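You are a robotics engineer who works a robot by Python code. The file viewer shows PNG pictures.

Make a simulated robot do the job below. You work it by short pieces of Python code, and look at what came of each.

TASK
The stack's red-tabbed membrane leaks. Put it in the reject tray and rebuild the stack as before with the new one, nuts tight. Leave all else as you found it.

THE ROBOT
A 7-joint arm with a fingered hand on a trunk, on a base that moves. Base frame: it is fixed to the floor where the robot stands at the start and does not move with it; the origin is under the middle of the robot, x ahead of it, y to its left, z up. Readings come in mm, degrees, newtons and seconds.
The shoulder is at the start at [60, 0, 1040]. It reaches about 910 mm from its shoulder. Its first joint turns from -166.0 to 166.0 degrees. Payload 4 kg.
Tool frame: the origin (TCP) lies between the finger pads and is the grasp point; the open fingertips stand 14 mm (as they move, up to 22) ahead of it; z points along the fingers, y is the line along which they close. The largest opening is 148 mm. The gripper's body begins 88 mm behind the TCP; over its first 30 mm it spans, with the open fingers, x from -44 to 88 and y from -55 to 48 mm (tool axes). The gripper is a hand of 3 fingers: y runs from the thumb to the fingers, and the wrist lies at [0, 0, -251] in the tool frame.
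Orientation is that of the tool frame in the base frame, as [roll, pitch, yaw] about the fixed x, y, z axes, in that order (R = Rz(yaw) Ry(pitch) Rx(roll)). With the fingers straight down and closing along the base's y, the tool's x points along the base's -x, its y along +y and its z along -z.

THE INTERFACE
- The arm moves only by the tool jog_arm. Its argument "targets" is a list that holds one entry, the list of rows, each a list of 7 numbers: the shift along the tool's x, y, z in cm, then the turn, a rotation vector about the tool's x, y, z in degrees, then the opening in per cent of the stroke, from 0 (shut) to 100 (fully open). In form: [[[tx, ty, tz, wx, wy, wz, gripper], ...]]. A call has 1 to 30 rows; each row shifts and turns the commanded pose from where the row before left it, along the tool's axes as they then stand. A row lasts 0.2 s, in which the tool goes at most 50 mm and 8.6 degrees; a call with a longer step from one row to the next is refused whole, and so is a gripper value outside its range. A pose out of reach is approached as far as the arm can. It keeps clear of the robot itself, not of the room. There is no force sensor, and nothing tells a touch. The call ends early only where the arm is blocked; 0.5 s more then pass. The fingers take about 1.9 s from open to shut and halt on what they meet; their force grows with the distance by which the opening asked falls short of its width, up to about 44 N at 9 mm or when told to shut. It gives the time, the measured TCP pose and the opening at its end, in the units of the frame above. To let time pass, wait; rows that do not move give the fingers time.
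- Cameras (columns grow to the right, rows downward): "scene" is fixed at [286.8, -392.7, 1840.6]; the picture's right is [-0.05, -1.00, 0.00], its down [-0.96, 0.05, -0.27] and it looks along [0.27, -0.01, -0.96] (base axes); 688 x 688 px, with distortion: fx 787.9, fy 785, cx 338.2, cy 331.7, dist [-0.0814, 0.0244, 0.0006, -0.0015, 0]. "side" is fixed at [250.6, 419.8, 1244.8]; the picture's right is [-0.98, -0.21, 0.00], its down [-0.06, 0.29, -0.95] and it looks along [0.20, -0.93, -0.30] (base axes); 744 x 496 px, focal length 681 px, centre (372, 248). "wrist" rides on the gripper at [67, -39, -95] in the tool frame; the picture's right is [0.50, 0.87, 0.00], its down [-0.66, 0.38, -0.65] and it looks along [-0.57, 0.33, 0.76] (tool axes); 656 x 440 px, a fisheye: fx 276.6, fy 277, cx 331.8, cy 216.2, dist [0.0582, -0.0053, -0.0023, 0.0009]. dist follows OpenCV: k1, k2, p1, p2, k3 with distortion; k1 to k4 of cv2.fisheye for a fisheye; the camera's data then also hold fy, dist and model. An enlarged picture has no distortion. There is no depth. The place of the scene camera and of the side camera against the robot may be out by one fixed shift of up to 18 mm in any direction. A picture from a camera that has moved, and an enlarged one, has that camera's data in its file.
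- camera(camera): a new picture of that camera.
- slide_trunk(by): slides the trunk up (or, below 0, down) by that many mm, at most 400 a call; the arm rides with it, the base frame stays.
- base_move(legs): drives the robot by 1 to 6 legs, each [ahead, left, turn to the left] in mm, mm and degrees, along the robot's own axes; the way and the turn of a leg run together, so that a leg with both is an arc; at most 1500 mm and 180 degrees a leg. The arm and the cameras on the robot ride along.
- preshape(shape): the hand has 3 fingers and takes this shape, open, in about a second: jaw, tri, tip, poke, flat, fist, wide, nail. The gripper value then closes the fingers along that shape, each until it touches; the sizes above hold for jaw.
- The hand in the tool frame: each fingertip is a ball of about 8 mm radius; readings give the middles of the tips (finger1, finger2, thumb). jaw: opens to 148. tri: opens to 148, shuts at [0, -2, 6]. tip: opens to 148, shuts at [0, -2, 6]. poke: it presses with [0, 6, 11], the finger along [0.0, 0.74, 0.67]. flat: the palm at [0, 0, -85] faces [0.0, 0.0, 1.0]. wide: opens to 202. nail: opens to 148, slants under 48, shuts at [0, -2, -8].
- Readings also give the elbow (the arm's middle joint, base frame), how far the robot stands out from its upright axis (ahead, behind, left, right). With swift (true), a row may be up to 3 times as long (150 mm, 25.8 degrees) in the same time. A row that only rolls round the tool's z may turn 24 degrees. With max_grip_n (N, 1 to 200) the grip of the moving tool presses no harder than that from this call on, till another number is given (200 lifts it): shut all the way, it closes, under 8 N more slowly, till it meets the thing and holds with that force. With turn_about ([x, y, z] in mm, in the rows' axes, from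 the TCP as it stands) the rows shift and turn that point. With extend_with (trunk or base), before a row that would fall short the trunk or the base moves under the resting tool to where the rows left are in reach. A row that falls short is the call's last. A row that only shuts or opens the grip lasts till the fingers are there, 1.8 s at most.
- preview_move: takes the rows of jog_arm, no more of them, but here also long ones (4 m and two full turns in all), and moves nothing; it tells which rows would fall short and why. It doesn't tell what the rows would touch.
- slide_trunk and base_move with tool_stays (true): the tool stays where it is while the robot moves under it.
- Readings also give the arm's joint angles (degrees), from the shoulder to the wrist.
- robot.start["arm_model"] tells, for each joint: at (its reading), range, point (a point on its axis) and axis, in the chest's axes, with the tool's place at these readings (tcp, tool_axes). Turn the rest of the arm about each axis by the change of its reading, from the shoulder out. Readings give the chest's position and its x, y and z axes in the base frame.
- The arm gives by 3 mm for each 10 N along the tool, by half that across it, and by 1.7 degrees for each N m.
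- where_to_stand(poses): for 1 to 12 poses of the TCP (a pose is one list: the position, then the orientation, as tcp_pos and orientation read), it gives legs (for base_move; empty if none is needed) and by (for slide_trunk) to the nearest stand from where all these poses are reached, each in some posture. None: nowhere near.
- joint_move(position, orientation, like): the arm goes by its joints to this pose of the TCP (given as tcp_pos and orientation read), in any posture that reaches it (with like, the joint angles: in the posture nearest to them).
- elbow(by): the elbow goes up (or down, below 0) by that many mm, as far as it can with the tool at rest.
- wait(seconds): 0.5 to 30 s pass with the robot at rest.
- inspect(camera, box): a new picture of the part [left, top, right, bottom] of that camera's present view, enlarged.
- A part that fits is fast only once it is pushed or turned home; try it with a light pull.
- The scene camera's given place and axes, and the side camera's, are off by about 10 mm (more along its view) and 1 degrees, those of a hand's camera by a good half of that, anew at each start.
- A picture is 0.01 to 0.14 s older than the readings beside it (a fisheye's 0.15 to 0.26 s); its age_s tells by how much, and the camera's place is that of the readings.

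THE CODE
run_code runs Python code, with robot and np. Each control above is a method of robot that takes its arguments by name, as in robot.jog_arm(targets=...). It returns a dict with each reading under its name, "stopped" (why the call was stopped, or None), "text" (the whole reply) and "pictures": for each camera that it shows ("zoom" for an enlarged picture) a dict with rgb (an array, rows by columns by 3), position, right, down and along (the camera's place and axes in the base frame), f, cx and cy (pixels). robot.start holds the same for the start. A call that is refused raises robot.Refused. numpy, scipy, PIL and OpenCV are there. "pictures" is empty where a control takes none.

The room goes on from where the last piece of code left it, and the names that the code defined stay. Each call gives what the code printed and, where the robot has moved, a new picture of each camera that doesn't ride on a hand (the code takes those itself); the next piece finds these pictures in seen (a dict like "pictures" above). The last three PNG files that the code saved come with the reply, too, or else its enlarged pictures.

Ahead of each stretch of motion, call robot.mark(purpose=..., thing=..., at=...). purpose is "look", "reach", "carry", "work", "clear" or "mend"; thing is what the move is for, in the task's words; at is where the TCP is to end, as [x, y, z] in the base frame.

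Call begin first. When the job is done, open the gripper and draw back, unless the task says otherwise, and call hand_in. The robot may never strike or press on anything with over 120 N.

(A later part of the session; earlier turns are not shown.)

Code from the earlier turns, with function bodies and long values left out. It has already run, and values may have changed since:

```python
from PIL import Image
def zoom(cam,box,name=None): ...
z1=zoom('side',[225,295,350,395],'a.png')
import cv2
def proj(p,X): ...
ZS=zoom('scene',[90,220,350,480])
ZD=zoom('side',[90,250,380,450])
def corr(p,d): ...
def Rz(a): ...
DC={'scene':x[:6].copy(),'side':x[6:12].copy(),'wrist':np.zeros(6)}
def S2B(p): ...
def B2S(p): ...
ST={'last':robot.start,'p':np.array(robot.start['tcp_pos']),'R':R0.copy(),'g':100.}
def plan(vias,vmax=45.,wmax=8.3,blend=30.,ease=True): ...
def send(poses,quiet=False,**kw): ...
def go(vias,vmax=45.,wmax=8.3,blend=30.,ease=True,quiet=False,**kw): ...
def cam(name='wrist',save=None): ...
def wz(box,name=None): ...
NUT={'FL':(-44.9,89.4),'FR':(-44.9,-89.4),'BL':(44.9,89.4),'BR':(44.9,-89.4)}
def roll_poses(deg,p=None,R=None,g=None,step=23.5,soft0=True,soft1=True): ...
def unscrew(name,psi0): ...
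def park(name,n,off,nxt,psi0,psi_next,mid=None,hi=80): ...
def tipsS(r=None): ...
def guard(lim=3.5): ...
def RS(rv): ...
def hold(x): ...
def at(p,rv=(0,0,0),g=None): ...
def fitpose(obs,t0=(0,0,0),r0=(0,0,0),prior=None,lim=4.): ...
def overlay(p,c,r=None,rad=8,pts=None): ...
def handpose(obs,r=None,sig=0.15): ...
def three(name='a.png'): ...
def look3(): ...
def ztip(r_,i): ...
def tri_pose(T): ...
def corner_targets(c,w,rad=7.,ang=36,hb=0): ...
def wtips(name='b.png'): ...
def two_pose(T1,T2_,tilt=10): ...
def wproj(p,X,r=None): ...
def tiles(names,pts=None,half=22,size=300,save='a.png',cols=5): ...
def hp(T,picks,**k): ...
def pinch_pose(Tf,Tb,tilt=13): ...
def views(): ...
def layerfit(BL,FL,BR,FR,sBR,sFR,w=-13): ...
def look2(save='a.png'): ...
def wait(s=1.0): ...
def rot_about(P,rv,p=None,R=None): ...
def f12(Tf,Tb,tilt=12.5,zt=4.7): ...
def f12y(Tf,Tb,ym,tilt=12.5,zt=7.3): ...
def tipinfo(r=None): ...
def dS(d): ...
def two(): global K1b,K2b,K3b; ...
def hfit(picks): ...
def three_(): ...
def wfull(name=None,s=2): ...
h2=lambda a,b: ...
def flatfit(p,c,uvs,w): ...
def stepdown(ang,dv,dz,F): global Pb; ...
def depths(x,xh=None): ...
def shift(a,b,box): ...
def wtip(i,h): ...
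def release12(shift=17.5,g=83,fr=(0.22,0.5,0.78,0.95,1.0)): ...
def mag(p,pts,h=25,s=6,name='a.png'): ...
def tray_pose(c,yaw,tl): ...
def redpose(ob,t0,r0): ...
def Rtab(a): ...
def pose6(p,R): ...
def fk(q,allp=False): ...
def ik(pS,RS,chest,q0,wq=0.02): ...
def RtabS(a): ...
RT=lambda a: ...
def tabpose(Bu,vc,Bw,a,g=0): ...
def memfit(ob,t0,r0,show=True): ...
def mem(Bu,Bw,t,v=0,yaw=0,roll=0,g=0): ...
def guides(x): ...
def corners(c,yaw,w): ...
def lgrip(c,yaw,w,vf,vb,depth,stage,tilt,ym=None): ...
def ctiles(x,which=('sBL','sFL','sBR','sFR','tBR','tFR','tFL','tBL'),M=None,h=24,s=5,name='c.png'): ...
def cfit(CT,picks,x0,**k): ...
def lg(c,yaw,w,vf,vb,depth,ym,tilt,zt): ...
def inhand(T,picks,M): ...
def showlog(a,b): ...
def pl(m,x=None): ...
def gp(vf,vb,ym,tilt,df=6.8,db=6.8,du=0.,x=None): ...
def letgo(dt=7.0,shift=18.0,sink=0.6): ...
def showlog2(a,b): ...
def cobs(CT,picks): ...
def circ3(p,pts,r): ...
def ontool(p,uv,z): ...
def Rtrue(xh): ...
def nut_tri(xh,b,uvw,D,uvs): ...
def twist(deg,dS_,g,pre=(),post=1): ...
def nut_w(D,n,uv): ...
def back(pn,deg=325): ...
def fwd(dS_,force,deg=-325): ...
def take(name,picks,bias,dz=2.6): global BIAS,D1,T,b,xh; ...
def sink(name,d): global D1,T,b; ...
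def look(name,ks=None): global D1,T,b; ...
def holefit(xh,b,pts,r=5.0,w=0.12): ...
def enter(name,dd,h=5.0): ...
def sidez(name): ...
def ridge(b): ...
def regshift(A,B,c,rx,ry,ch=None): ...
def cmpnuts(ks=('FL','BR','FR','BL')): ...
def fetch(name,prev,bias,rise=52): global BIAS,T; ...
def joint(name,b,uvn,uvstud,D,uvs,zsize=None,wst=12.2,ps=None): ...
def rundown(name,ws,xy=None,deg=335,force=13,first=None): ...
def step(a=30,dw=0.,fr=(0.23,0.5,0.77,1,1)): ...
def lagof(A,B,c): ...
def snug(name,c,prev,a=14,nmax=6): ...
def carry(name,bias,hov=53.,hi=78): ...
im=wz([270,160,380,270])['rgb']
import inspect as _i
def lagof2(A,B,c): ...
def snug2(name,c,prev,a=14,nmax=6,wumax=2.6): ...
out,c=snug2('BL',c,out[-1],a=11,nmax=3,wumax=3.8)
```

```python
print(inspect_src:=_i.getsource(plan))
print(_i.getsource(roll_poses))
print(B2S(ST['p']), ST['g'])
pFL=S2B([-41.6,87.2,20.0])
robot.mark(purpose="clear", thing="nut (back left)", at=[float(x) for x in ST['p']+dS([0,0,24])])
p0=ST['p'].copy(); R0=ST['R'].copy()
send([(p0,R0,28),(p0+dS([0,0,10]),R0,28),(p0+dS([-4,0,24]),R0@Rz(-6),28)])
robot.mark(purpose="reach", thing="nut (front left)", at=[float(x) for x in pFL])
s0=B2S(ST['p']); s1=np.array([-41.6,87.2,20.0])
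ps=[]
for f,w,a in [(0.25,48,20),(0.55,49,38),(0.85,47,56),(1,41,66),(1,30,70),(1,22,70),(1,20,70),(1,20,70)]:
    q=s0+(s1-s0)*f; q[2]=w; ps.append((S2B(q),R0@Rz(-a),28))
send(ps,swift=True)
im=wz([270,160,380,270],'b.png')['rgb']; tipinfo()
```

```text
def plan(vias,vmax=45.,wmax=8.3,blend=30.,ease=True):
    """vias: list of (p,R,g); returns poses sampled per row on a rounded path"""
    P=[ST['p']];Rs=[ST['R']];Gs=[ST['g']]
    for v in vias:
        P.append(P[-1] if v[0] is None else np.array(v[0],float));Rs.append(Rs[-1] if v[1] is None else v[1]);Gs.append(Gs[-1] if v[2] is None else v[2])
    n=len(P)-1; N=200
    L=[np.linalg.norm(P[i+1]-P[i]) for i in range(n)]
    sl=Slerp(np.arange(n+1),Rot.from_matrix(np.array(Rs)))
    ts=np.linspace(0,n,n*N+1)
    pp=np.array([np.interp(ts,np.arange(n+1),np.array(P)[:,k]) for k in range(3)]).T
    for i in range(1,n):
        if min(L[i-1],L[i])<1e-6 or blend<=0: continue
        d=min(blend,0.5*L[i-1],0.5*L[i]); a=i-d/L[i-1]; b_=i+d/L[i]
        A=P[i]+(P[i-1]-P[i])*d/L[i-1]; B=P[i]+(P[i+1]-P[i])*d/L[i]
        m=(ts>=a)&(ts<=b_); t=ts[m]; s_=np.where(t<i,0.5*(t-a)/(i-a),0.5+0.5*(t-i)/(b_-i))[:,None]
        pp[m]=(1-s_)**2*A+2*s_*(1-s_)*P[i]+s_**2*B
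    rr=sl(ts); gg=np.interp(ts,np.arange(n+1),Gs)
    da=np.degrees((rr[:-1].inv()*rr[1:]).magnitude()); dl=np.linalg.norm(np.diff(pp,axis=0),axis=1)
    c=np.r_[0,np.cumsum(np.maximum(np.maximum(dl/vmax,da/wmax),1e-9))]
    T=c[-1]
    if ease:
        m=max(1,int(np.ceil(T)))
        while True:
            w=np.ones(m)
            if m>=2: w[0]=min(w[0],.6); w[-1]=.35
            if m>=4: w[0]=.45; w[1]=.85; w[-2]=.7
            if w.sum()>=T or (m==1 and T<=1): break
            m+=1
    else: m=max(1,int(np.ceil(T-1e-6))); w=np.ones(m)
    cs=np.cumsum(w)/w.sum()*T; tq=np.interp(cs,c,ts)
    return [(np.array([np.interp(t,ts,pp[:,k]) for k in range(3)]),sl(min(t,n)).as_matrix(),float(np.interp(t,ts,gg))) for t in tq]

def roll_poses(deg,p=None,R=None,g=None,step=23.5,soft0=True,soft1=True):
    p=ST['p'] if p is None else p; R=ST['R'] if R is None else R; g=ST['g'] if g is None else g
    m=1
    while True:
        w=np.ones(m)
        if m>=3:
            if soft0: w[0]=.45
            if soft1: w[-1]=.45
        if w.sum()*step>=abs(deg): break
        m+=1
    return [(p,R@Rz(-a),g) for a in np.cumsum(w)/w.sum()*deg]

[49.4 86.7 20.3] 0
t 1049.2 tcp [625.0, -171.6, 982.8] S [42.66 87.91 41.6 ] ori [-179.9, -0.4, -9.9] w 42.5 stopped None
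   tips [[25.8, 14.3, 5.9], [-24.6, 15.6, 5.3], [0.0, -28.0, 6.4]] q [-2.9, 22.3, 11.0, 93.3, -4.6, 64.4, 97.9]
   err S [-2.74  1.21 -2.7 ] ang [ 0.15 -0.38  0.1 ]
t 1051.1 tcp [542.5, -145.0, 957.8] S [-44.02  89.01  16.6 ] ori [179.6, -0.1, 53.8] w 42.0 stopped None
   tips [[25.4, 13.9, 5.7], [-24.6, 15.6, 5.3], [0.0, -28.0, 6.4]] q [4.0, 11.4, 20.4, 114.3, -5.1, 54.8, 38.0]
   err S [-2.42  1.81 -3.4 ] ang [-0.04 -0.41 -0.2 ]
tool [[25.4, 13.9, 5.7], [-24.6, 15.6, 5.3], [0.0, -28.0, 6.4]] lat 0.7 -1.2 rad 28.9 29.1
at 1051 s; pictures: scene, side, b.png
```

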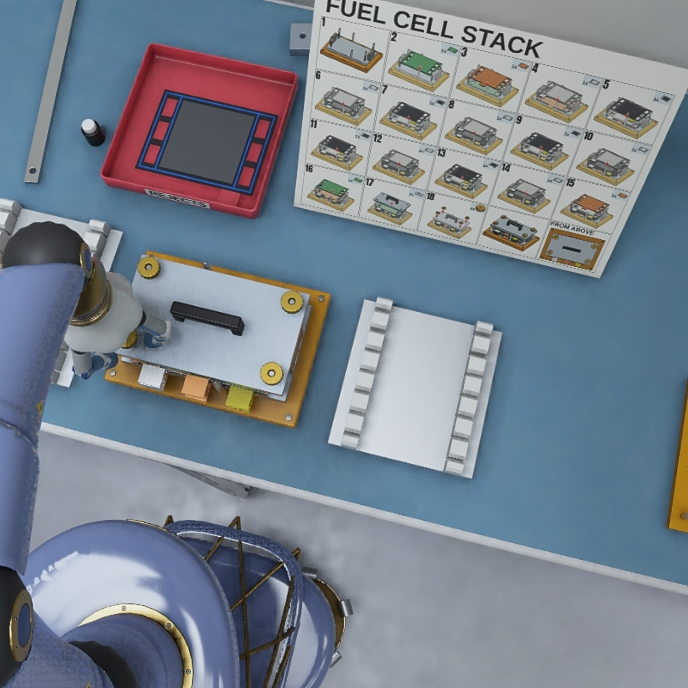

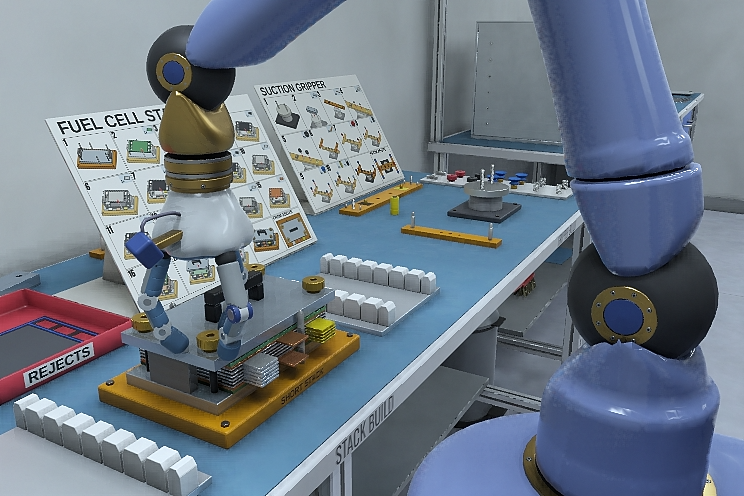

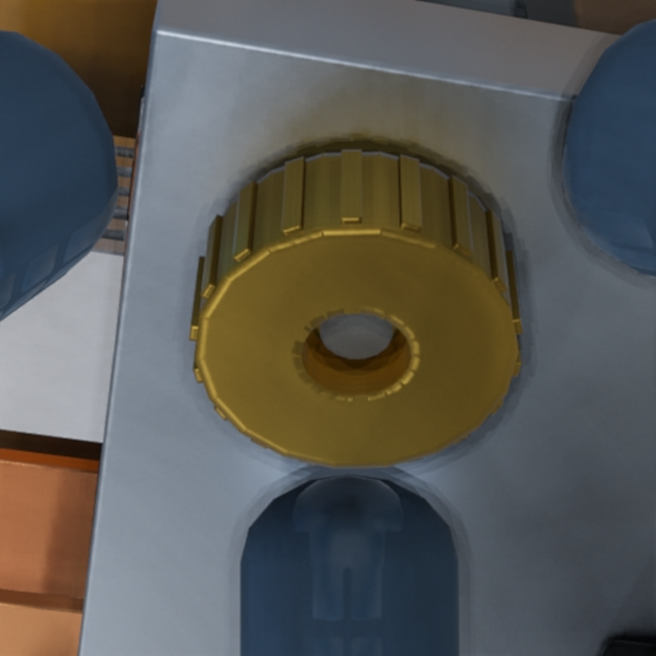

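```python
p=ST['p']+ST['R']@np.array([0.5,0.87,0])*1.1
robot.mark(purpose="work", thing="nut (front left), tighten", at=[float(x) for x in p])
send([(p,ST['R'],24),(p,ST['R'],0),(p,ST['R'],0)],max_grip_n=27); tipinfo()
im=wz([270,160,380,270],'a.png')['rgb']
```

```text
t 1052.9 tcp [543.3, -143.3, 956.4] S [-43.76  90.87  15.2 ] ori [179.7, 0.0, 53.8] w 20.8 stopped None
   tips [[15.8, 8.0, 6.1], [-15.5, 9.4, 4.9], [-0.2, -16.8, 5.1]] q [3.9, 11.6, 20.4, 114.2, -5.2, 54.7, 38.2]
   err S [-3.24  3.46 -4.8 ] ang [-0.1  -0.28 -0.2 ]
tool [[15.8, 8.0, 6.1], [-15.5, 9.4, 4.9], [-0.2, -16.8, 5.1]] lat 1.0 -0.4 rad 17.7 18.1
at 1053 s; pictures: scene, side, a.png
```

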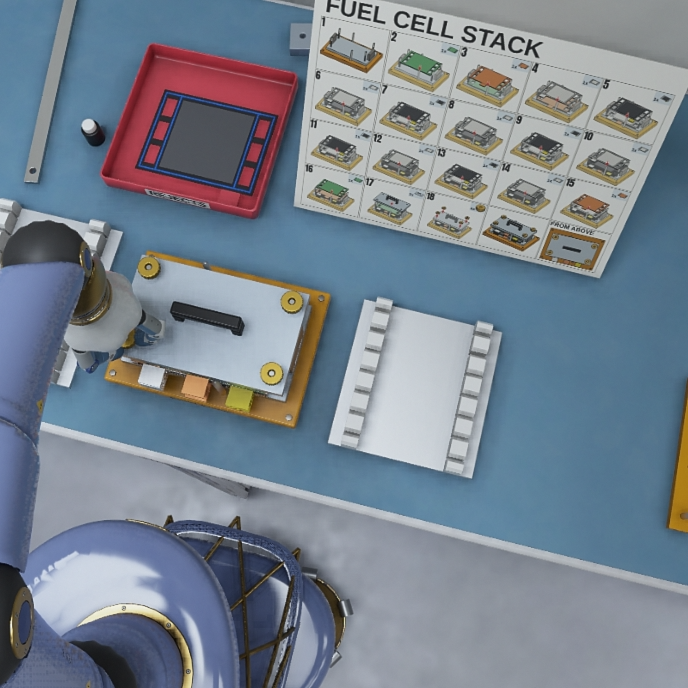

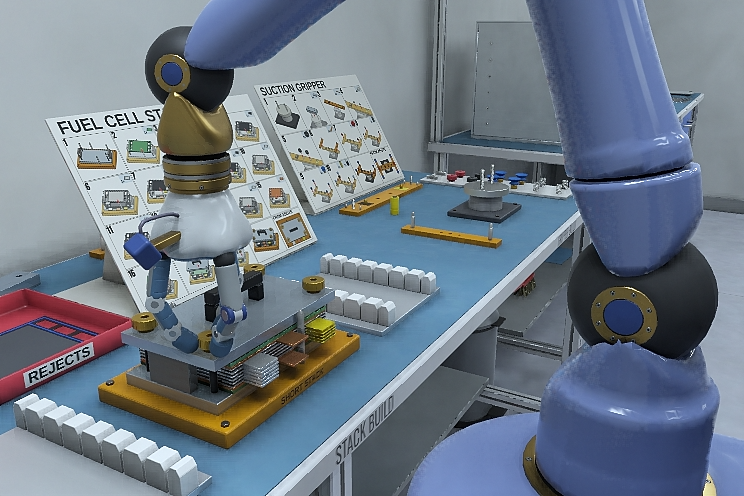

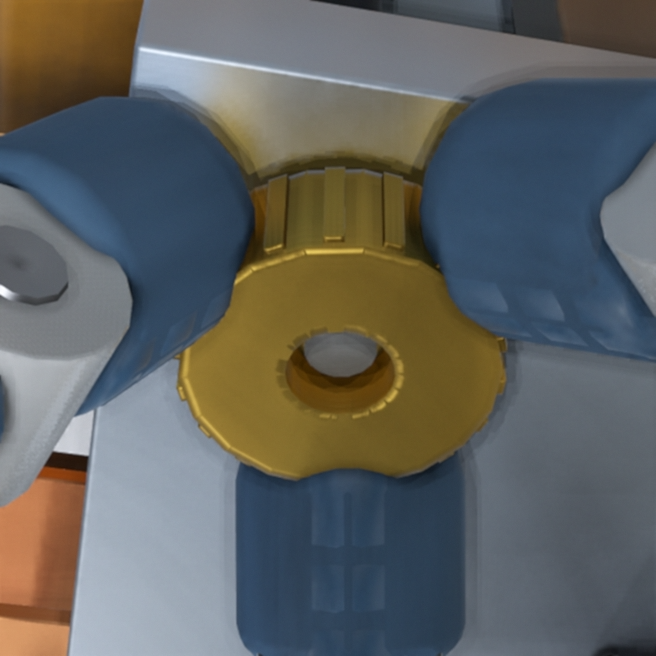

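```python
out,c=snug2('FL',(342,373),im,a=14,nmax=8,wumax=2.6)
```

```text
t 1056.1 tcp [543.5, -142.9, 956.4] S [-43.68  91.31  15.2 ] ori [179.6, -0.2, 40.0] w 20.7 stopped None
   tips [[14.1, 7.9, 4.5], [-15.5, 9.4, 4.9], [-0.3, -16.1, 4.5]] q [2.3, 11.5, 18.5, 114.2, -4.6, 54.8, 51.5]
   err S [-3.17  3.9  -4.9 ] ang [-0.05 -0.44 -0.  ]
tool [[14.1, 7.9, 4.5], [-15.5, 9.4, 4.9], [-0.3, -16.1, 4.5]] lat 0.2 -0.4 rad 16.2 18.1
step 0 lag -0.7 q 0.98 windup 0.3 centre (np.int64(345), np.int64(377))
t 1056.8 tcp [543.8, -143.1, 956.3] S [-43.34  91.21  15.1 ] ori [179.8, -0.2, 26.2] w 20.7 stopped None
   tips [[14.1, 7.9, 4.5], [-15.5, 9.4, 4.9], [-0.3, -16.1, 4.5]] q [0.7, 11.4, 16.7, 114.1, -4.1, 54.8, 64.8]
   err S [-2.82  3.8  -5.1 ] ang [-0.01 -0.28  0.2 ]
tool [[14.1, 7.9, 4.5], [-15.5, 9.4, 4.9], [-0.3, -16.1, 4.5]] lat 0.2 -0.4 rad 16.2 18.1
step 1 lag 0.3 q 0.94 windup 0.3 centre (np.int64(344), np.int64(377))
t 1057.7 tcp [545.2, -144.0, 956.4] S [-41.73  90.76  15.2 ] ori [179.8, 0.0, 12.3] w 20.8 stopped None
   tips [[14.1, 7.9, 4.5], [-15.5, 9.4, 4.9], [-0.3, -16.1, 4.5]] q [-1.1, 11.4, 14.8, 114.0, -3.8, 54.8, 78.4]
   err S [-1.22  3.35 -5.1 ] ang [-0.17 -0.1   0.3 ]
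tool [[14.1, 7.9, 4.5], [-15.5, 9.4, 4.9], [-0.3, -16.1, 4.5]] lat 0.2 -0.4 rad 16.2 18.1
step 2 lag 1.0 q 0.99 windup 0.3 centre (np.int64(343), np.int64(377))
t 1058.7 tcp [545.1, -144.3, 956.4] S [-41.74  90.45  15.2 ] ori [179.7, -0.1, -1.6] w 20.8 stopped None
   tips [[14.5, 6.2, 5.5], [-15.1, 10.7, 4.9], [-0.3, -16.1, 4.5]] q [-2.6, 11.3, 13.0, 114.0, -3.4, 54.8, 91.9]
   err S [-1.22  3.04 -5.2 ] ang [-0.26 -0.18  0.4 ]
tool [[14.5, 6.2, 5.5], [-15.1, 10.7, 4.9], [-0.3, -16.1, 4.5]] lat 1.9 -1.7 rad 15.7 18.4
step 3 lag 6.0 q 0.88 windup 1.8 centre (np.int64(348), np.int64(376))
t 1059.5 tcp [545.6, -144.3, 957.7] S [-41.26  90.6   16.5 ] ori [180.0, -0.3, -15.5] w 20.7 stopped None
   tips [[14.5, 6.2, 5.5], [-13.9, 11.2, 5.2], [-0.3, -16.1, 4.5]] q [-4.2, 11.3, 11.2, 114.0, -2.8, 54.8, 105.2]
   err S [-0.75  3.18 -4.  ] ang [ 0.01 -0.3   0.5 ]
tool [[14.5, 6.2, 5.5], [-13.9, 11.2, 5.2], [-0.3, -16.1, 4.5]] lat 1.9 -2.7 rad 15.7 17.6
step 4 lag 3.3 q 0.9 windup 2.3 centre (np.int64(344), np.int64(376))
t 1060.2 tcp [544.3, -146.1, 956.8] S [-41.98  88.49  15.6 ] ori [-179.9, -0.1, -29.6] w 20.0 stopped None
   tips [[9.6, 13.0, 4.9], [-12.5, 10.2, 4.4], [-0.6, -17.2, 5.2]] q [-5.6, 11.1, 9.3, 114.2, -2.2, 54.7, 118.5]
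   err S [-1.46  1.08 -5.  ] ang [ 0.08 -0.12  0.4 ]
tool [[9.6, 13.0, 4.9], [-12.5, 10.2, 4.4], [-0.6, -17.2, 5.2]] lat -6.5 -2.6 rad 14.8 15.9
step 5 lag 7.0 q 0.85 windup -1.9 centre (np.int64(338), np.int64(360))
at 1060 s; pictures: scene, side, b.png
```

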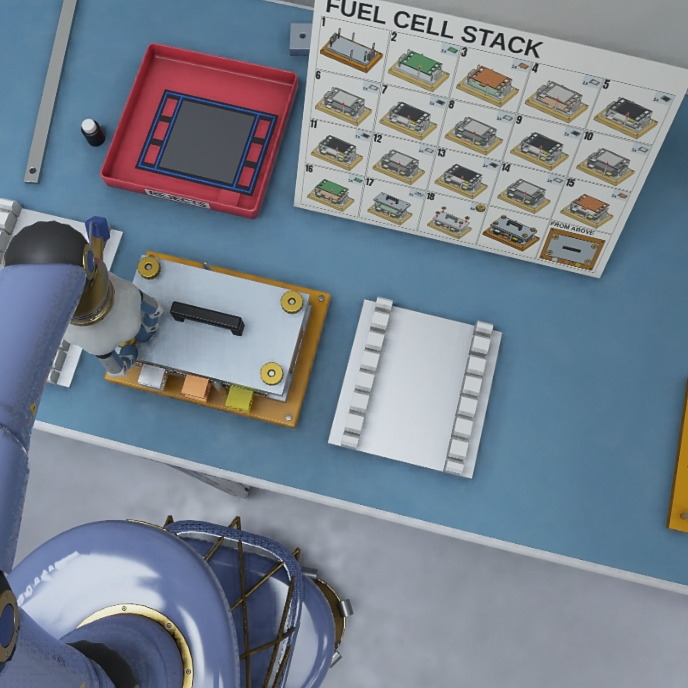

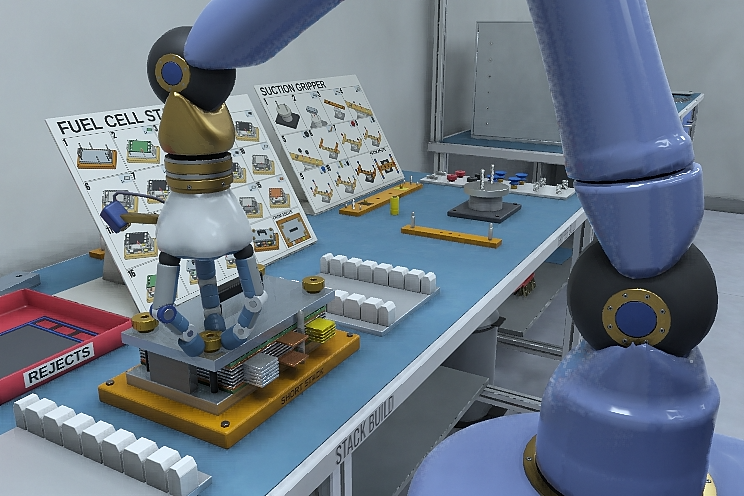

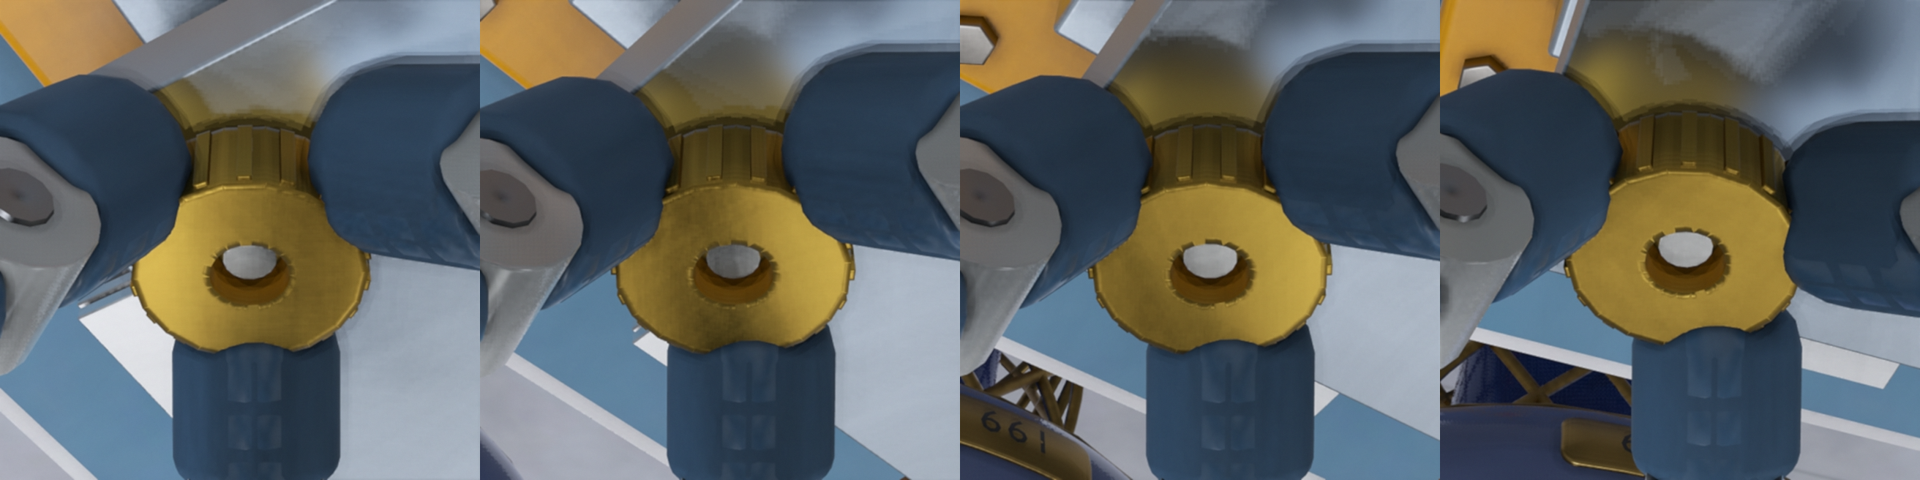

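```python
p0=ST['p'].copy(); R0=ST['R'].copy()
robot.mark(purpose="clear", thing="nut (front left)", at=[float(x) for x in p0+dS([0,0,75])])
send([(p0,R0,28),(p0+dS([0,0,12]),R0,28),(p0+dS([0,0,38]),R0@Rz(-8),28),(p0+dS([0,0,63]),R0@Rz(-16),28),(p0+dS([0,0,75]),R0@Rz(-22),28),(p0+dS([0,0,75]),R0@Rz(-22),28)])
ZN=cmpnuts()
```

```text
t 1062.4 tcp [544.0, -143.8, 1033.8] S [-42.94  90.6   92.6 ] ori [-180.0, -0.4, -7.9] w 41.3 stopped None
   tips [[24.5, 14.9, 5.2], [-25.0, 15.6, 6.2], [-0.1, -28.5, 6.4]] q [-4.1, 6.0, 10.9, 106.0, -1.3, 67.7, 96.2]
   err S [-2.42  3.19 -3.  ] ang [ 0.06 -0.39  0.1 ]
FL deeper than at start by mm 0.011 -0.011 dx -0.03 rms 6.6 9.7
BR deeper than at start by mm 0.17 0.034 dx 1.96 rms 37.7 25.5
FR deeper than at start by mm -0.082 0.03 dx 0.09 rms 24.0 8.4
BL deeper than at start by mm 0.03 0.037 dx -0.04 rms 5.8 9.6
handle (array([0.65, 0.37]), np.float64(9.756549190050222))
bolt (array([ 0.01, -0.01]), np.float64(1.8469488212748146))
bolt (array([-0.04,  0.04]), np.float64(7.607253554673568))
at 1062 s; pictures: scene, side, a.png
```

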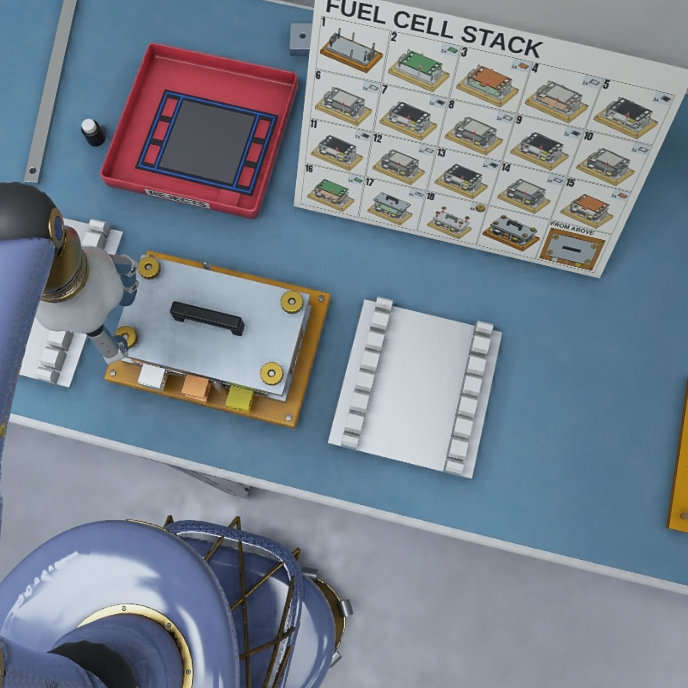

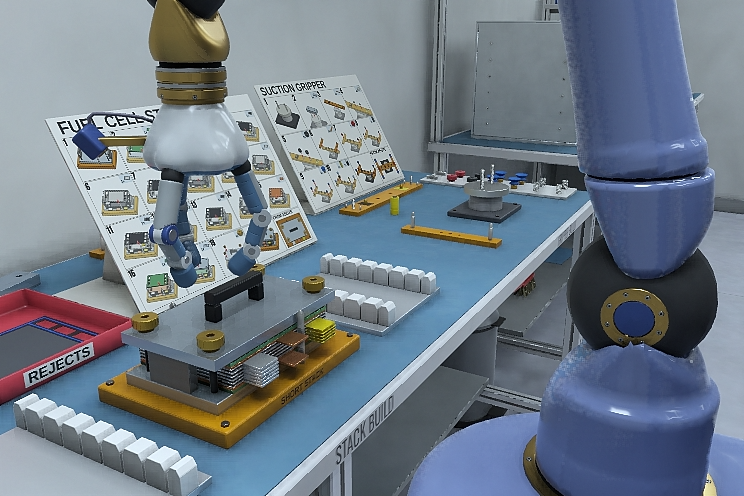

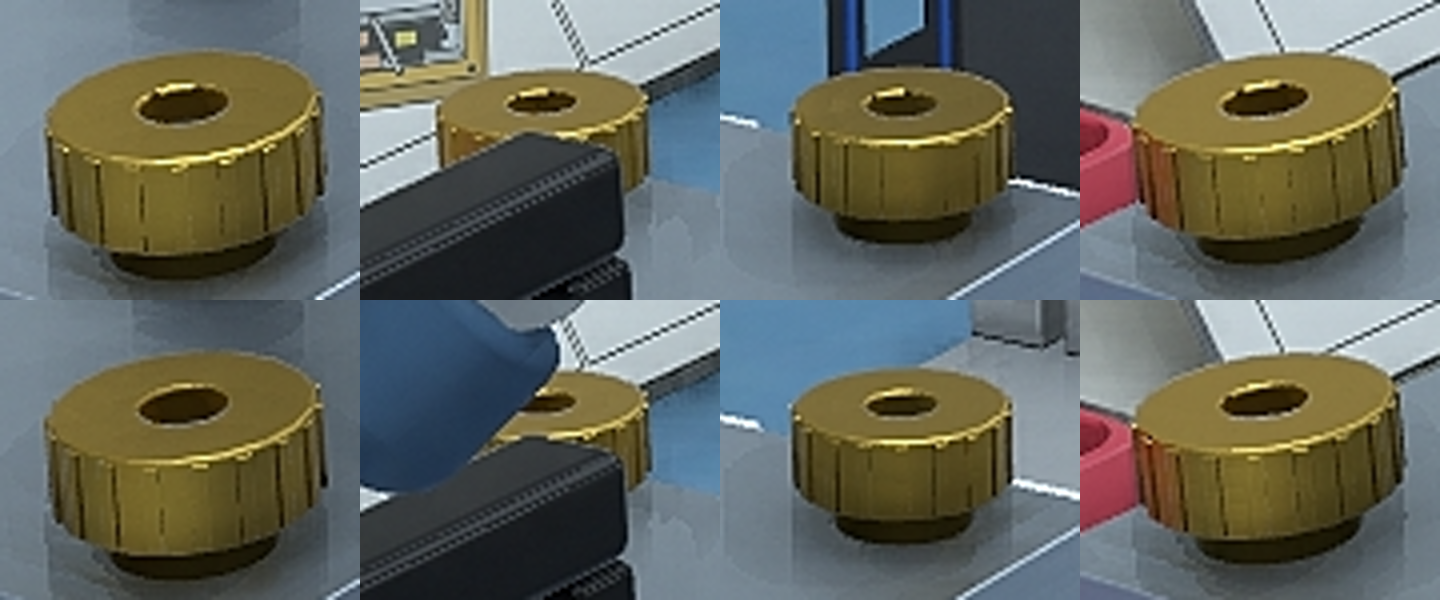

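```python
def ispic(v): return isinstance(v,dict) and 'rgb' in v and 'f' in v
for k,v in list(globals().items()):
    if ispic(v): print(k, v['rgb'].shape, round(v['f']), np.round(v['position']), round(v['cx']), round(v['cy']))
    elif isinstance(v,dict) and any(ispic(x) for x in v.values()): print('dict',k,[(kk,round(x['f'])) for kk,x in v.items() if ispic(x)])
    elif isinstance(v,(list,tuple)) and len(v) and any(ispic(x) for x in v): print('list',k,len(v))
import os,glob
print([(f,os.path.getmtime(f)) for f in glob.glob('*.png')])
```

```text
dict seen [('scene', 788), ('side', 681)]
z1 (496, 744, 3) 3380 [ 251.  420. 1245.] 791 -233
z2 (496, 744, 3) 1988 [ 251.  420. 1245.] 378 228
z3 (688, 688, 3) 2681 [ 287. -393. 1841.] 63 160
ZS (688, 688, 3) 2059 [ 287. -393. 1841.] 656 296
ZD (496, 744, 3) 1690 [ 251.  420. 1245.] 712 -5
b (656, 656, 3) 1612 [ 597. -241. 1055.] 369 335
D1 (496, 744, 3) 5633 [ 251.  420. 1245.] 2257 -281
D2 (496, 744, 3) 3380 [ 251.  420. 1245.] 10 263
D3 (496, 744, 3) 4072 [ 251.  420. 1245.] 1657 -311
S1 (688, 688, 3) 2563 [ 287. -393. 1841.] 747 350
S2 (688, 688, 3) 4684 [ 287. -393. 1841.] 855 70
S3 (688, 688, 3) 4667 [ 287. -393. 1841.] 1270 579
S4 (688, 688, 3) 4684 [ 287. -393. 1841.] 705 459
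D4 (496, 744, 3) 4072 [ 251.  420. 1245.] 880 -42
D5 (496, 744, 3) 4072 [ 251.  420. 1245.] -1421 586
W1 (656, 656, 3) 1254 [ 553. -221. 1090.] 361 407
W2 (656, 656, 3) 1223 [ 110. -311. 1185.] 337 -286
D6 (496, 744, 3) 4072 [ 251.  420. 1245.] -763 616
L1 (688, 688, 3) 2408 [ 287. -393. 1841.] 1050 474
L2 (496, 744, 3) 2166 [ 251.  420. 1245.] 1183 -292
sc (688, 688, 3) 788 [ 289. -391. 1843.] 338 332
sd (496, 744, 3) 681 [ 258.  408. 1242.] 372 248
TR (688, 688, 3) 1950 [ 287. -393. 1841.] 705 792
TD (496, 744, 3) 1988 [ 251.  420. 1245.] 1085 -6
RD (496, 744, 3) 3380 [ 251.  420. 1245.] 357 -10
z (496, 744, 3) 2112 [ 251.  420. 1245.] 1153 -273
list WP 11
A1 (688, 688, 3) 2835 [ 287. -393. 1841.] 790 332
A2 (496, 744, 3) 7510 [ 251.  420. 1245.] 1469 -738
A3 (496, 744, 3) 6145 [ 251.  420. 1245.] 931 -469
A4 (656, 656, 3) 914 [ 389. -168. 1182.] -237 1028
B1 (688, 688, 3) 2973 [ 287. -393. 1841.] 89 -70
B2 (656, 656, 3) 1582 [ 616. -174. 1078.] 430 517
B3 (656, 656, 3) 667 [ 616. -174. 1078.] -522 530
B4 (656, 656, 3) 1149 [ 616. -174. 1078.] 442 1116
B5 (656, 656, 3) 403 [ 616. -174. 1078.] -209 865
B6 (496, 744, 3) 4072 [ 251.  420. 1245.] 1328 -132
B7 (656, 656, 3) 1782 [ 616. -174. 1078.] 927 548
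E1 (656, 656, 3) 1612 [ 601. -201. 1053.] 369 335
E2 (656, 656, 3) 1612 [ 559. -224. 1054.] 369 335
F0 (656, 656, 3) 1612 [ 557. -220. 1057.] 369 335
F1 (656, 656, 3) 1612 [ 503.  -77. 1055.] 369 335
F2 (656, 656, 3) 1612 [ 599. -197. 1056.] 369 335
F3 (496, 744, 3) 4072 [ 251.  420. 1245.] 1328 -251
E3 (656, 656, 3) 1612 [ 559. -219. 1062.] 369 335
Z1 (688, 688, 3) 4663 [ 287. -393. 1841.] 1358 250
Z2 (496, 744, 3) 4072 [ 251.  420. 1245.] 1238 -251
H1 (656, 656, 3) 937 [ 536. -166. 1094.] 335 390
H2 (656, 656, 3) 1612 [ 598. -417. 1058.] 369 335
H3 (656, 656, 3) 1612 [ 552. -415. 1060.] 369 335
H4 (656, 656, 3) 1612 [ 551. -417. 1065.] 369 335
Q1 (496, 744, 3) 2816 [ 251.  420. 1245.] -33 198
Q2 (688, 688, 3) 2111 [ 287. -393. 1841.] -273 7
K1 (688, 688, 3) 2564 [ 287. -393. 1841.] 747 333
K2 (496, 744, 3) 4072 [ 251.  420. 1245.] 1448 -341
K3 (496, 744, 3) 4072 [ 251.  420. 1245.] 910 -102
V1 (496, 744, 3) 4072 [ 251.  420. 1245.] 1448 -102
V2 (496, 744, 3) 4072 [ 251.  420. 1245.] 1029 -430
V3 (496, 744, 3) 4072 [ 251.  420. 1245.] 611 -102
V4 (656, 656, 3) 1286 [ 461. -212. 1038.] 1000 916
V5 (656, 656, 3) 1254 [ 461. -212. 1038.] -367 907
V6 (656, 656, 3) 610 [ 461. -212. 1038.] 319 227
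K2b (496, 744, 3) 4072 [ 251.  420. 1245.] 1448 -281
K1b (688, 688, 3) 4143 [ 287. -393. 1841.] 809 326
Y1 (656, 656, 3) 1220 [ 467. -215. 1012.] 1123 713
Y2 (656, 656, 3) 2447 [ 470. -249. 1046.] 1242 862
Y3 (656, 656, 3) 2447 [ 470. -249. 1046.] -89 1382
dict T [('pinF', 605), ('pinB', 970), ('cBL', 970)]
Y (656, 656, 3) 1085 [ 470. -249. 1047.] 592 719
K3b (496, 744, 3) 4072 [ 251.  420. 1245.] 910 -102
base (496, 744, 3) 681 [ 251.  420. 1245.] 372 248
Ra_ (688, 688, 3) 2416 [ 287. -393. 1841.] 1114 506
Rb2 (496, 744, 3) 2112 [ 251.  420. 1245.] 1153 -254
G1 (688, 688, 3) 3743 [ 287. -393. 1841.] 1634 885
G2 (496, 744, 3) 2485 [ 251.  420. 1245.] 1357 -408
G3 (440, 656, 3) 277 [ 659.   71. 1003.] 332 216
A2b (496, 744, 3) 7510 [ 251.  420. 1245.] 1469 -738
WF0 (656, 656, 3) 2447 [ 648. -222. 1044.] 532 -397
WF1 (656, 656, 3) 2447 [ 651.   55. 1007.] 532 -397
K1c (688, 688, 3) 2684 [ 287. -393. 1841.] 714 350
K2c (496, 744, 3) 2253 [ 251.  420. 1245.] 833 26
RK1 (688, 688, 3) 2553 [ 287. -393. 1841.] 76 153
RK2 (496, 744, 3) 2048 [ 251.  420. 1245.] 340 219
RD1 (688, 688, 3) 2983 [ 287. -393. 1841.] 813 332
RD2 (496, 744, 3) 2414 [ 251.  420. 1245.] 857 -78
TR1 (688, 688, 3) 2192 [ 287. -393. 1841.] 735 888
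TR2 (496, 744, 3) 2112 [ 251.  420. 1245.] 1153 56
W (440, 656, 3) 277 [ 653.   69. 1014.] 332 216
K3p (496, 744, 3) 4072 [ 251.  420. 1245.] 910 -102
K2p (496, 744, 3) 4072 [ 251.  420. 1245.] 1448 -281
N1 (688, 688, 3) 2901 [ 287. -393. 1841.] 809 323
N2 (496, 744, 3) 2414 [ 251.  420. 1245.] 875 -42
Z (656, 656, 3) 1750 [ 544. -496. 1136.] 340 566
N3 (496, 744, 3) 2503 [ 251.  420. 1245.] 416 305
K3c (496, 744, 3) 5633 [ 251.  420. 1245.] 843 -347
C1 (688, 688, 3) 3770 [ 287. -393. 1841.] 1640 255
TP1 (688, 688, 3) 2610 [ 287. -393. 1841.] -455 -159
NT1 (688, 688, 3) 3164 [ 287. -393. 1841.] 256 574
C2 (496, 744, 3) 2914 [ 251.  420. 1245.] 1334 -564
TP2 (688, 688, 3) 2490 [ 287. -393. 1841.] -418 -111
TP3 (688, 688, 3) 2490 [ 287. -393. 1841.] -418 -111
NT2 (688, 688, 3) 3162 [ 287. -393. 1841.] 256 614
dict TN [('FL', 1352), ('BR', 1320), ('FR', 1197)]
b1 (656, 656, 3) 1612 [ 598.  -87. 1054.] 369 335
D0 (496, 744, 3) 8449 [ 251.  420. 1245.] 2319 -893
b2 (656, 656, 3) 1612 [ 531.  -67. 1053.] 369 335
b3 (656, 656, 3) 1612 [ 595.  -86. 1054.] 369 335
ZN (496, 744, 3) 1690 [ 251.  420. 1245.] 712 -5
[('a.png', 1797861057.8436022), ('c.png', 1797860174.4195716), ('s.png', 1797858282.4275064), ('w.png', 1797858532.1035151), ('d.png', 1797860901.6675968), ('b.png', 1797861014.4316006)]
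at 1062 s; pictures: none, as the robot has not moved
```

```python
from scipy.ndimage import map_coordinates, gaussian_filter
cD=corr(ZD,DC['side'])
def ringprof(I,k,r,w,angs,dd):
    # vertical profiles through a ring, averaged along the ring
    pts=proj(cD,np.array([S2B([NUT[k][0]+r*np.cos(a),NUT[k][1]+r*np.sin(a),w]) for a in angs]))
    G=I.astype(float)
    return np.stack([np.mean([map_coordinates(G[...,ch],[p[1]+dd,np.full(len(dd),p[0])],order=3) for p in pts],0) for ch in range(3)],1)
cs=B2S(cD['position'])
dd=np.arange(-6,6.01,0.05)
for k in ('FL','BL','FR'):
    a0=np.arctan2(cs[1]-NUT[k][1],cs[0]-NUT[k][0])
    sc_=(proj(cD,S2B([*NUT[k],14.2]))[0]-proj(cD,S2B([*NUT[k],15.2]))[0])[1]
    res_=[]
    for nm,r,w,ac,sp in [('far rim',13.7,15.2,np.pi,0.9),('near rim',13.7,15.2,0,0.9),('hole near',4.3,15.2,0,0.8),('near bottom',13.7,5,0,0.6)]:
        angs=a0+ac+np.linspace(-sp,sp,60)
        A=ringprof(ZD['rgb'],k,r,w,angs,dd); B=ringprof(ZN['rgb'],k,r,w,angs,dd)
        best=[]
        for s_ in range(-14,15):
            a=A[40:-40]; b_=B[40+s_:len(dd)-40+s_]; e=0
            for ch in range(3):
                M=np.c_[b_[:,ch],np.ones(len(b_))]; e+=np.sum((M@np.linalg.lstsq(M,a[:,ch],rcond=None)[0]-a[:,ch])**2)
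            best.append(e)
        best=np.array(best); i=int(np.clip(np.argmin(best),1,27)); f=(best[i-1]-best[i+1])/(2*(best[i-1]-2*best[i]+best[i+1]))
        res_.append((nm,round((i-14+f)*0.05/sc_,3),round(np.sqrt(best[i]/len(a)/3),1)))
    print(k,round(sc_,2),res_)
# top view, same zoom as at the start
w_=688*787.9/ZS['f']; cx_=338.2+(344-ZS['cx'])*787.9/ZS['f']; cy_=331.7+(344-ZS['cy'])*787.9/ZS['f']; print(w_,cx_,cy_)
Image.fromarray(ZS['rgb']).save('c.png')
```

```text
FL 2.32 [('far rim', np.float64(0.149), np.float64(2.3)), ('near rim', np.float64(0.042), np.float64(2.7)), ('hole near', np.float64(0.061), np.float64(2.1)), ('near bottom', np.float64(0.056), np.float64(0.8))]
BL 2.2 [('far rim', np.float64(0.027), np.float64(0.5)), ('near rim', np.float64(0.012), np.float64(4.2)), ('hole near', np.float64(0.029), np.float64(1.3)), ('near bottom', np.float64(0.044), np.float64(0.9))]
FR 1.95 [('far rim', np.float64(-0.481), np.float64(15.6)), ('near rim', np.float64(-0.041), np.float64(6.5)), ('hole near', np.float64(0.017), np.float64(1.3)), ('near bottom', np.float64(0.031), np.float64(1.1))]
263.30946713945696 218.94530528974593 350.2617865643367
at 1062 s; pictures: c.png
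```

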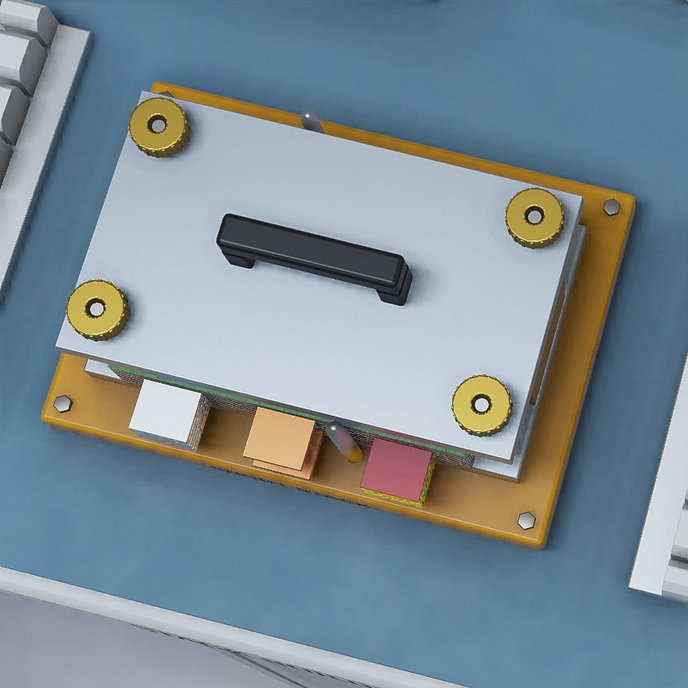

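```python
pe=S2B([-85,115,210])
robot.mark(purpose="clear", thing="stack", at=[float(x) for x in pe])
go([(pe,ST['R']@Rz(-25),80)],vmax=40)
ZN=cmpnuts()
ZS2=zoom('scene',[87,219,350,482])
Image.fromarray(np.hstack([ZS['rgb'],ZS2['rgb']])).save('c.png')
Image.fromarray(np.vstack([ZD['rgb'],ZN['rgb']])).save('d.png')
print(ZS2['f'],ZS2['cx'],ZS2['cy'],ZS['f'],ZS['cx'],ZS['cy'])
```

```text
t 1063.9 tcp [508.3, -105.6, 1149.1] S [-88.31 116.58 207.9 ] ori [179.5, -0.2, 17.3] w 100.8 stopped None
   tips [[51.7, 28.9, 6.6], [-50.1, 29.0, 6.3], [0.8, -58.7, 6.9]] q [-6.2, -2.1, 13.6, 94.7, 0.2, 87.0, 75.5]
   err S [-3.31  1.58 -2.1 ] ang [-0.3  -0.45  0.3 ]
FL deeper than at start by mm 0.047 0.04 dx 0.02 rms 5.0 7.6
BR deeper than at start by mm 0.059 0.078 dx -0.01 rms 4.0 6.4
FR deeper than at start by mm -0.088 0.024 dx 0.09 rms 24.0 8.4
BL deeper than at start by mm 0.042 0.055 dx -0.01 rms 5.9 10.0
handle (array([0.64, 0.37]), np.float64(9.5309018810122))
bolt (array([ 0.01, -0.02]), np.float64(2.2735814181580185))
bolt (array([-0.04,  0.04]), np.float64(7.492664511617579))
2034.6 655.8 294.7 2058.7 655.6 295.5
at 1064 s; pictures: scene, side, a.png, c.png, d.png
```

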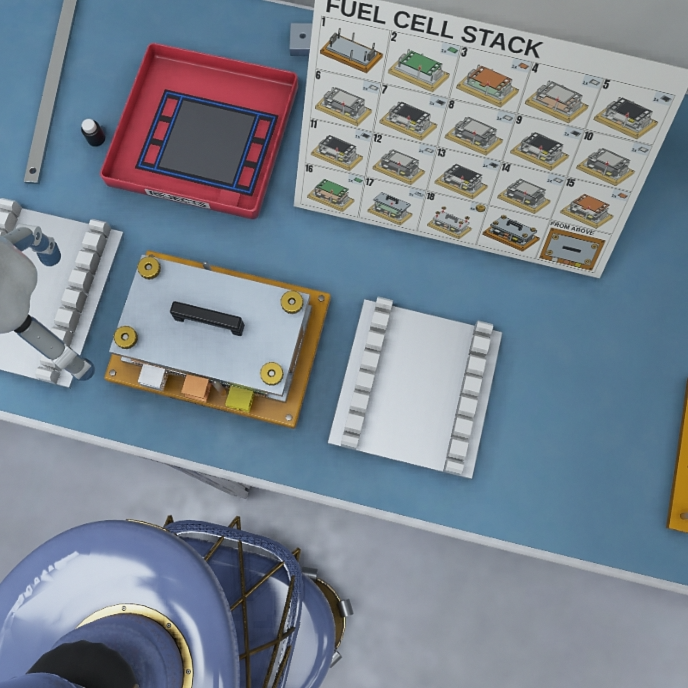

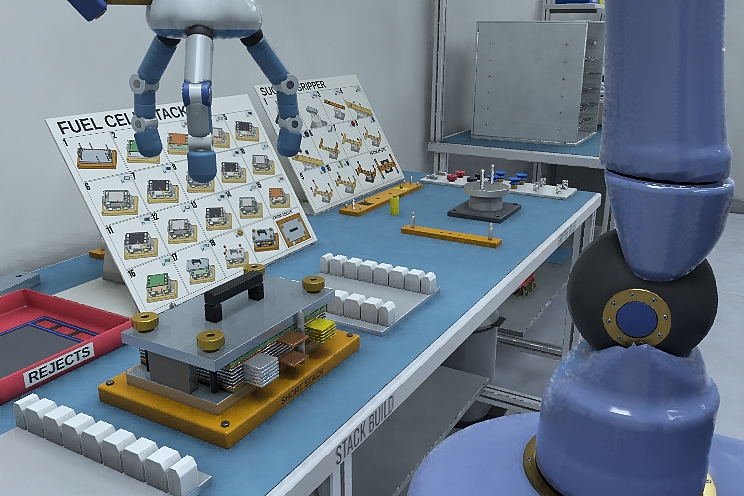

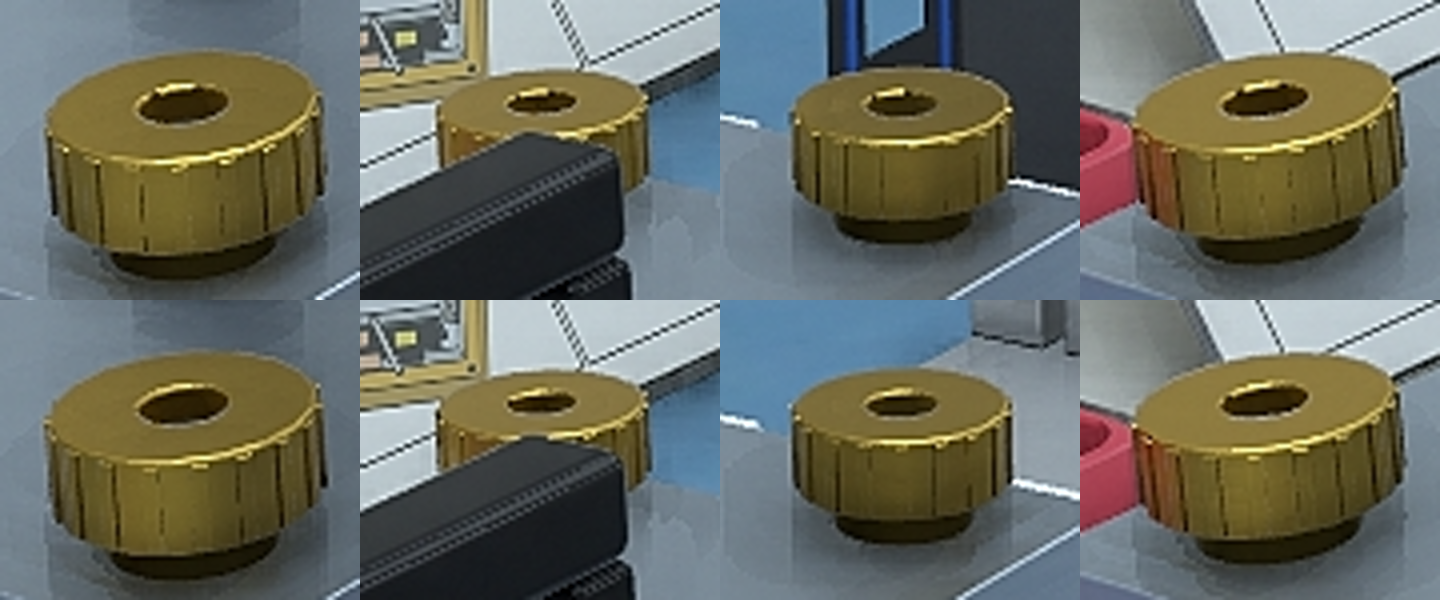

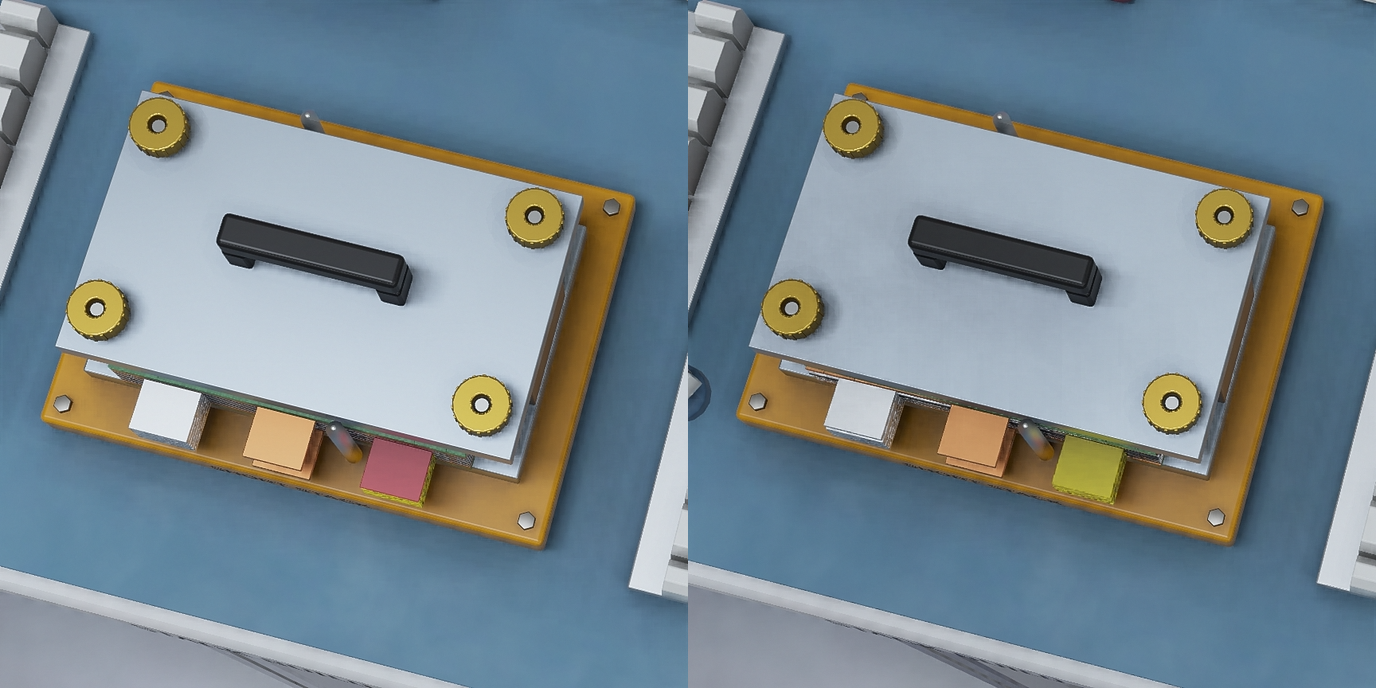

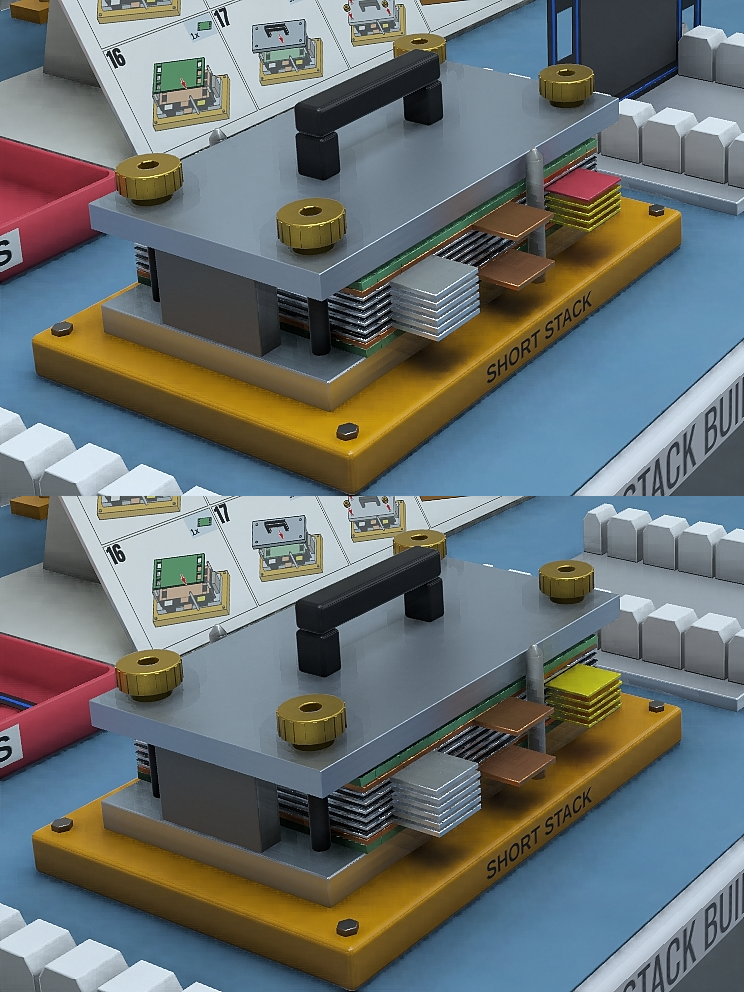

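```python
s0=robot.start['pictures']; sN=cam('scene'); dN=cam('side')
Image.fromarray(np.vstack([np.hstack([s0['scene']['rgb'],sN['rgb']]),np.hstack([cv2.resize(s0['side']['rgb'],(688,459)),cv2.resize(dN['rgb'],(688,459))])])).save('a.png')
L=zoom('side',[213,295,362,394]); L2_=zoom('side',[115,310,265,410])
Image.fromarray(np.vstack([np.hstack([z1['rgb'],L['rgb']]),np.hstack([L2_['rgb'],zoom('side',[0,270,180,390])['rgb']])])).save('b.png')
zoom('scene',[85,25,315,255],'c.png');
```

```text
at 1064 s; pictures: a.png, b.png, c.png
```

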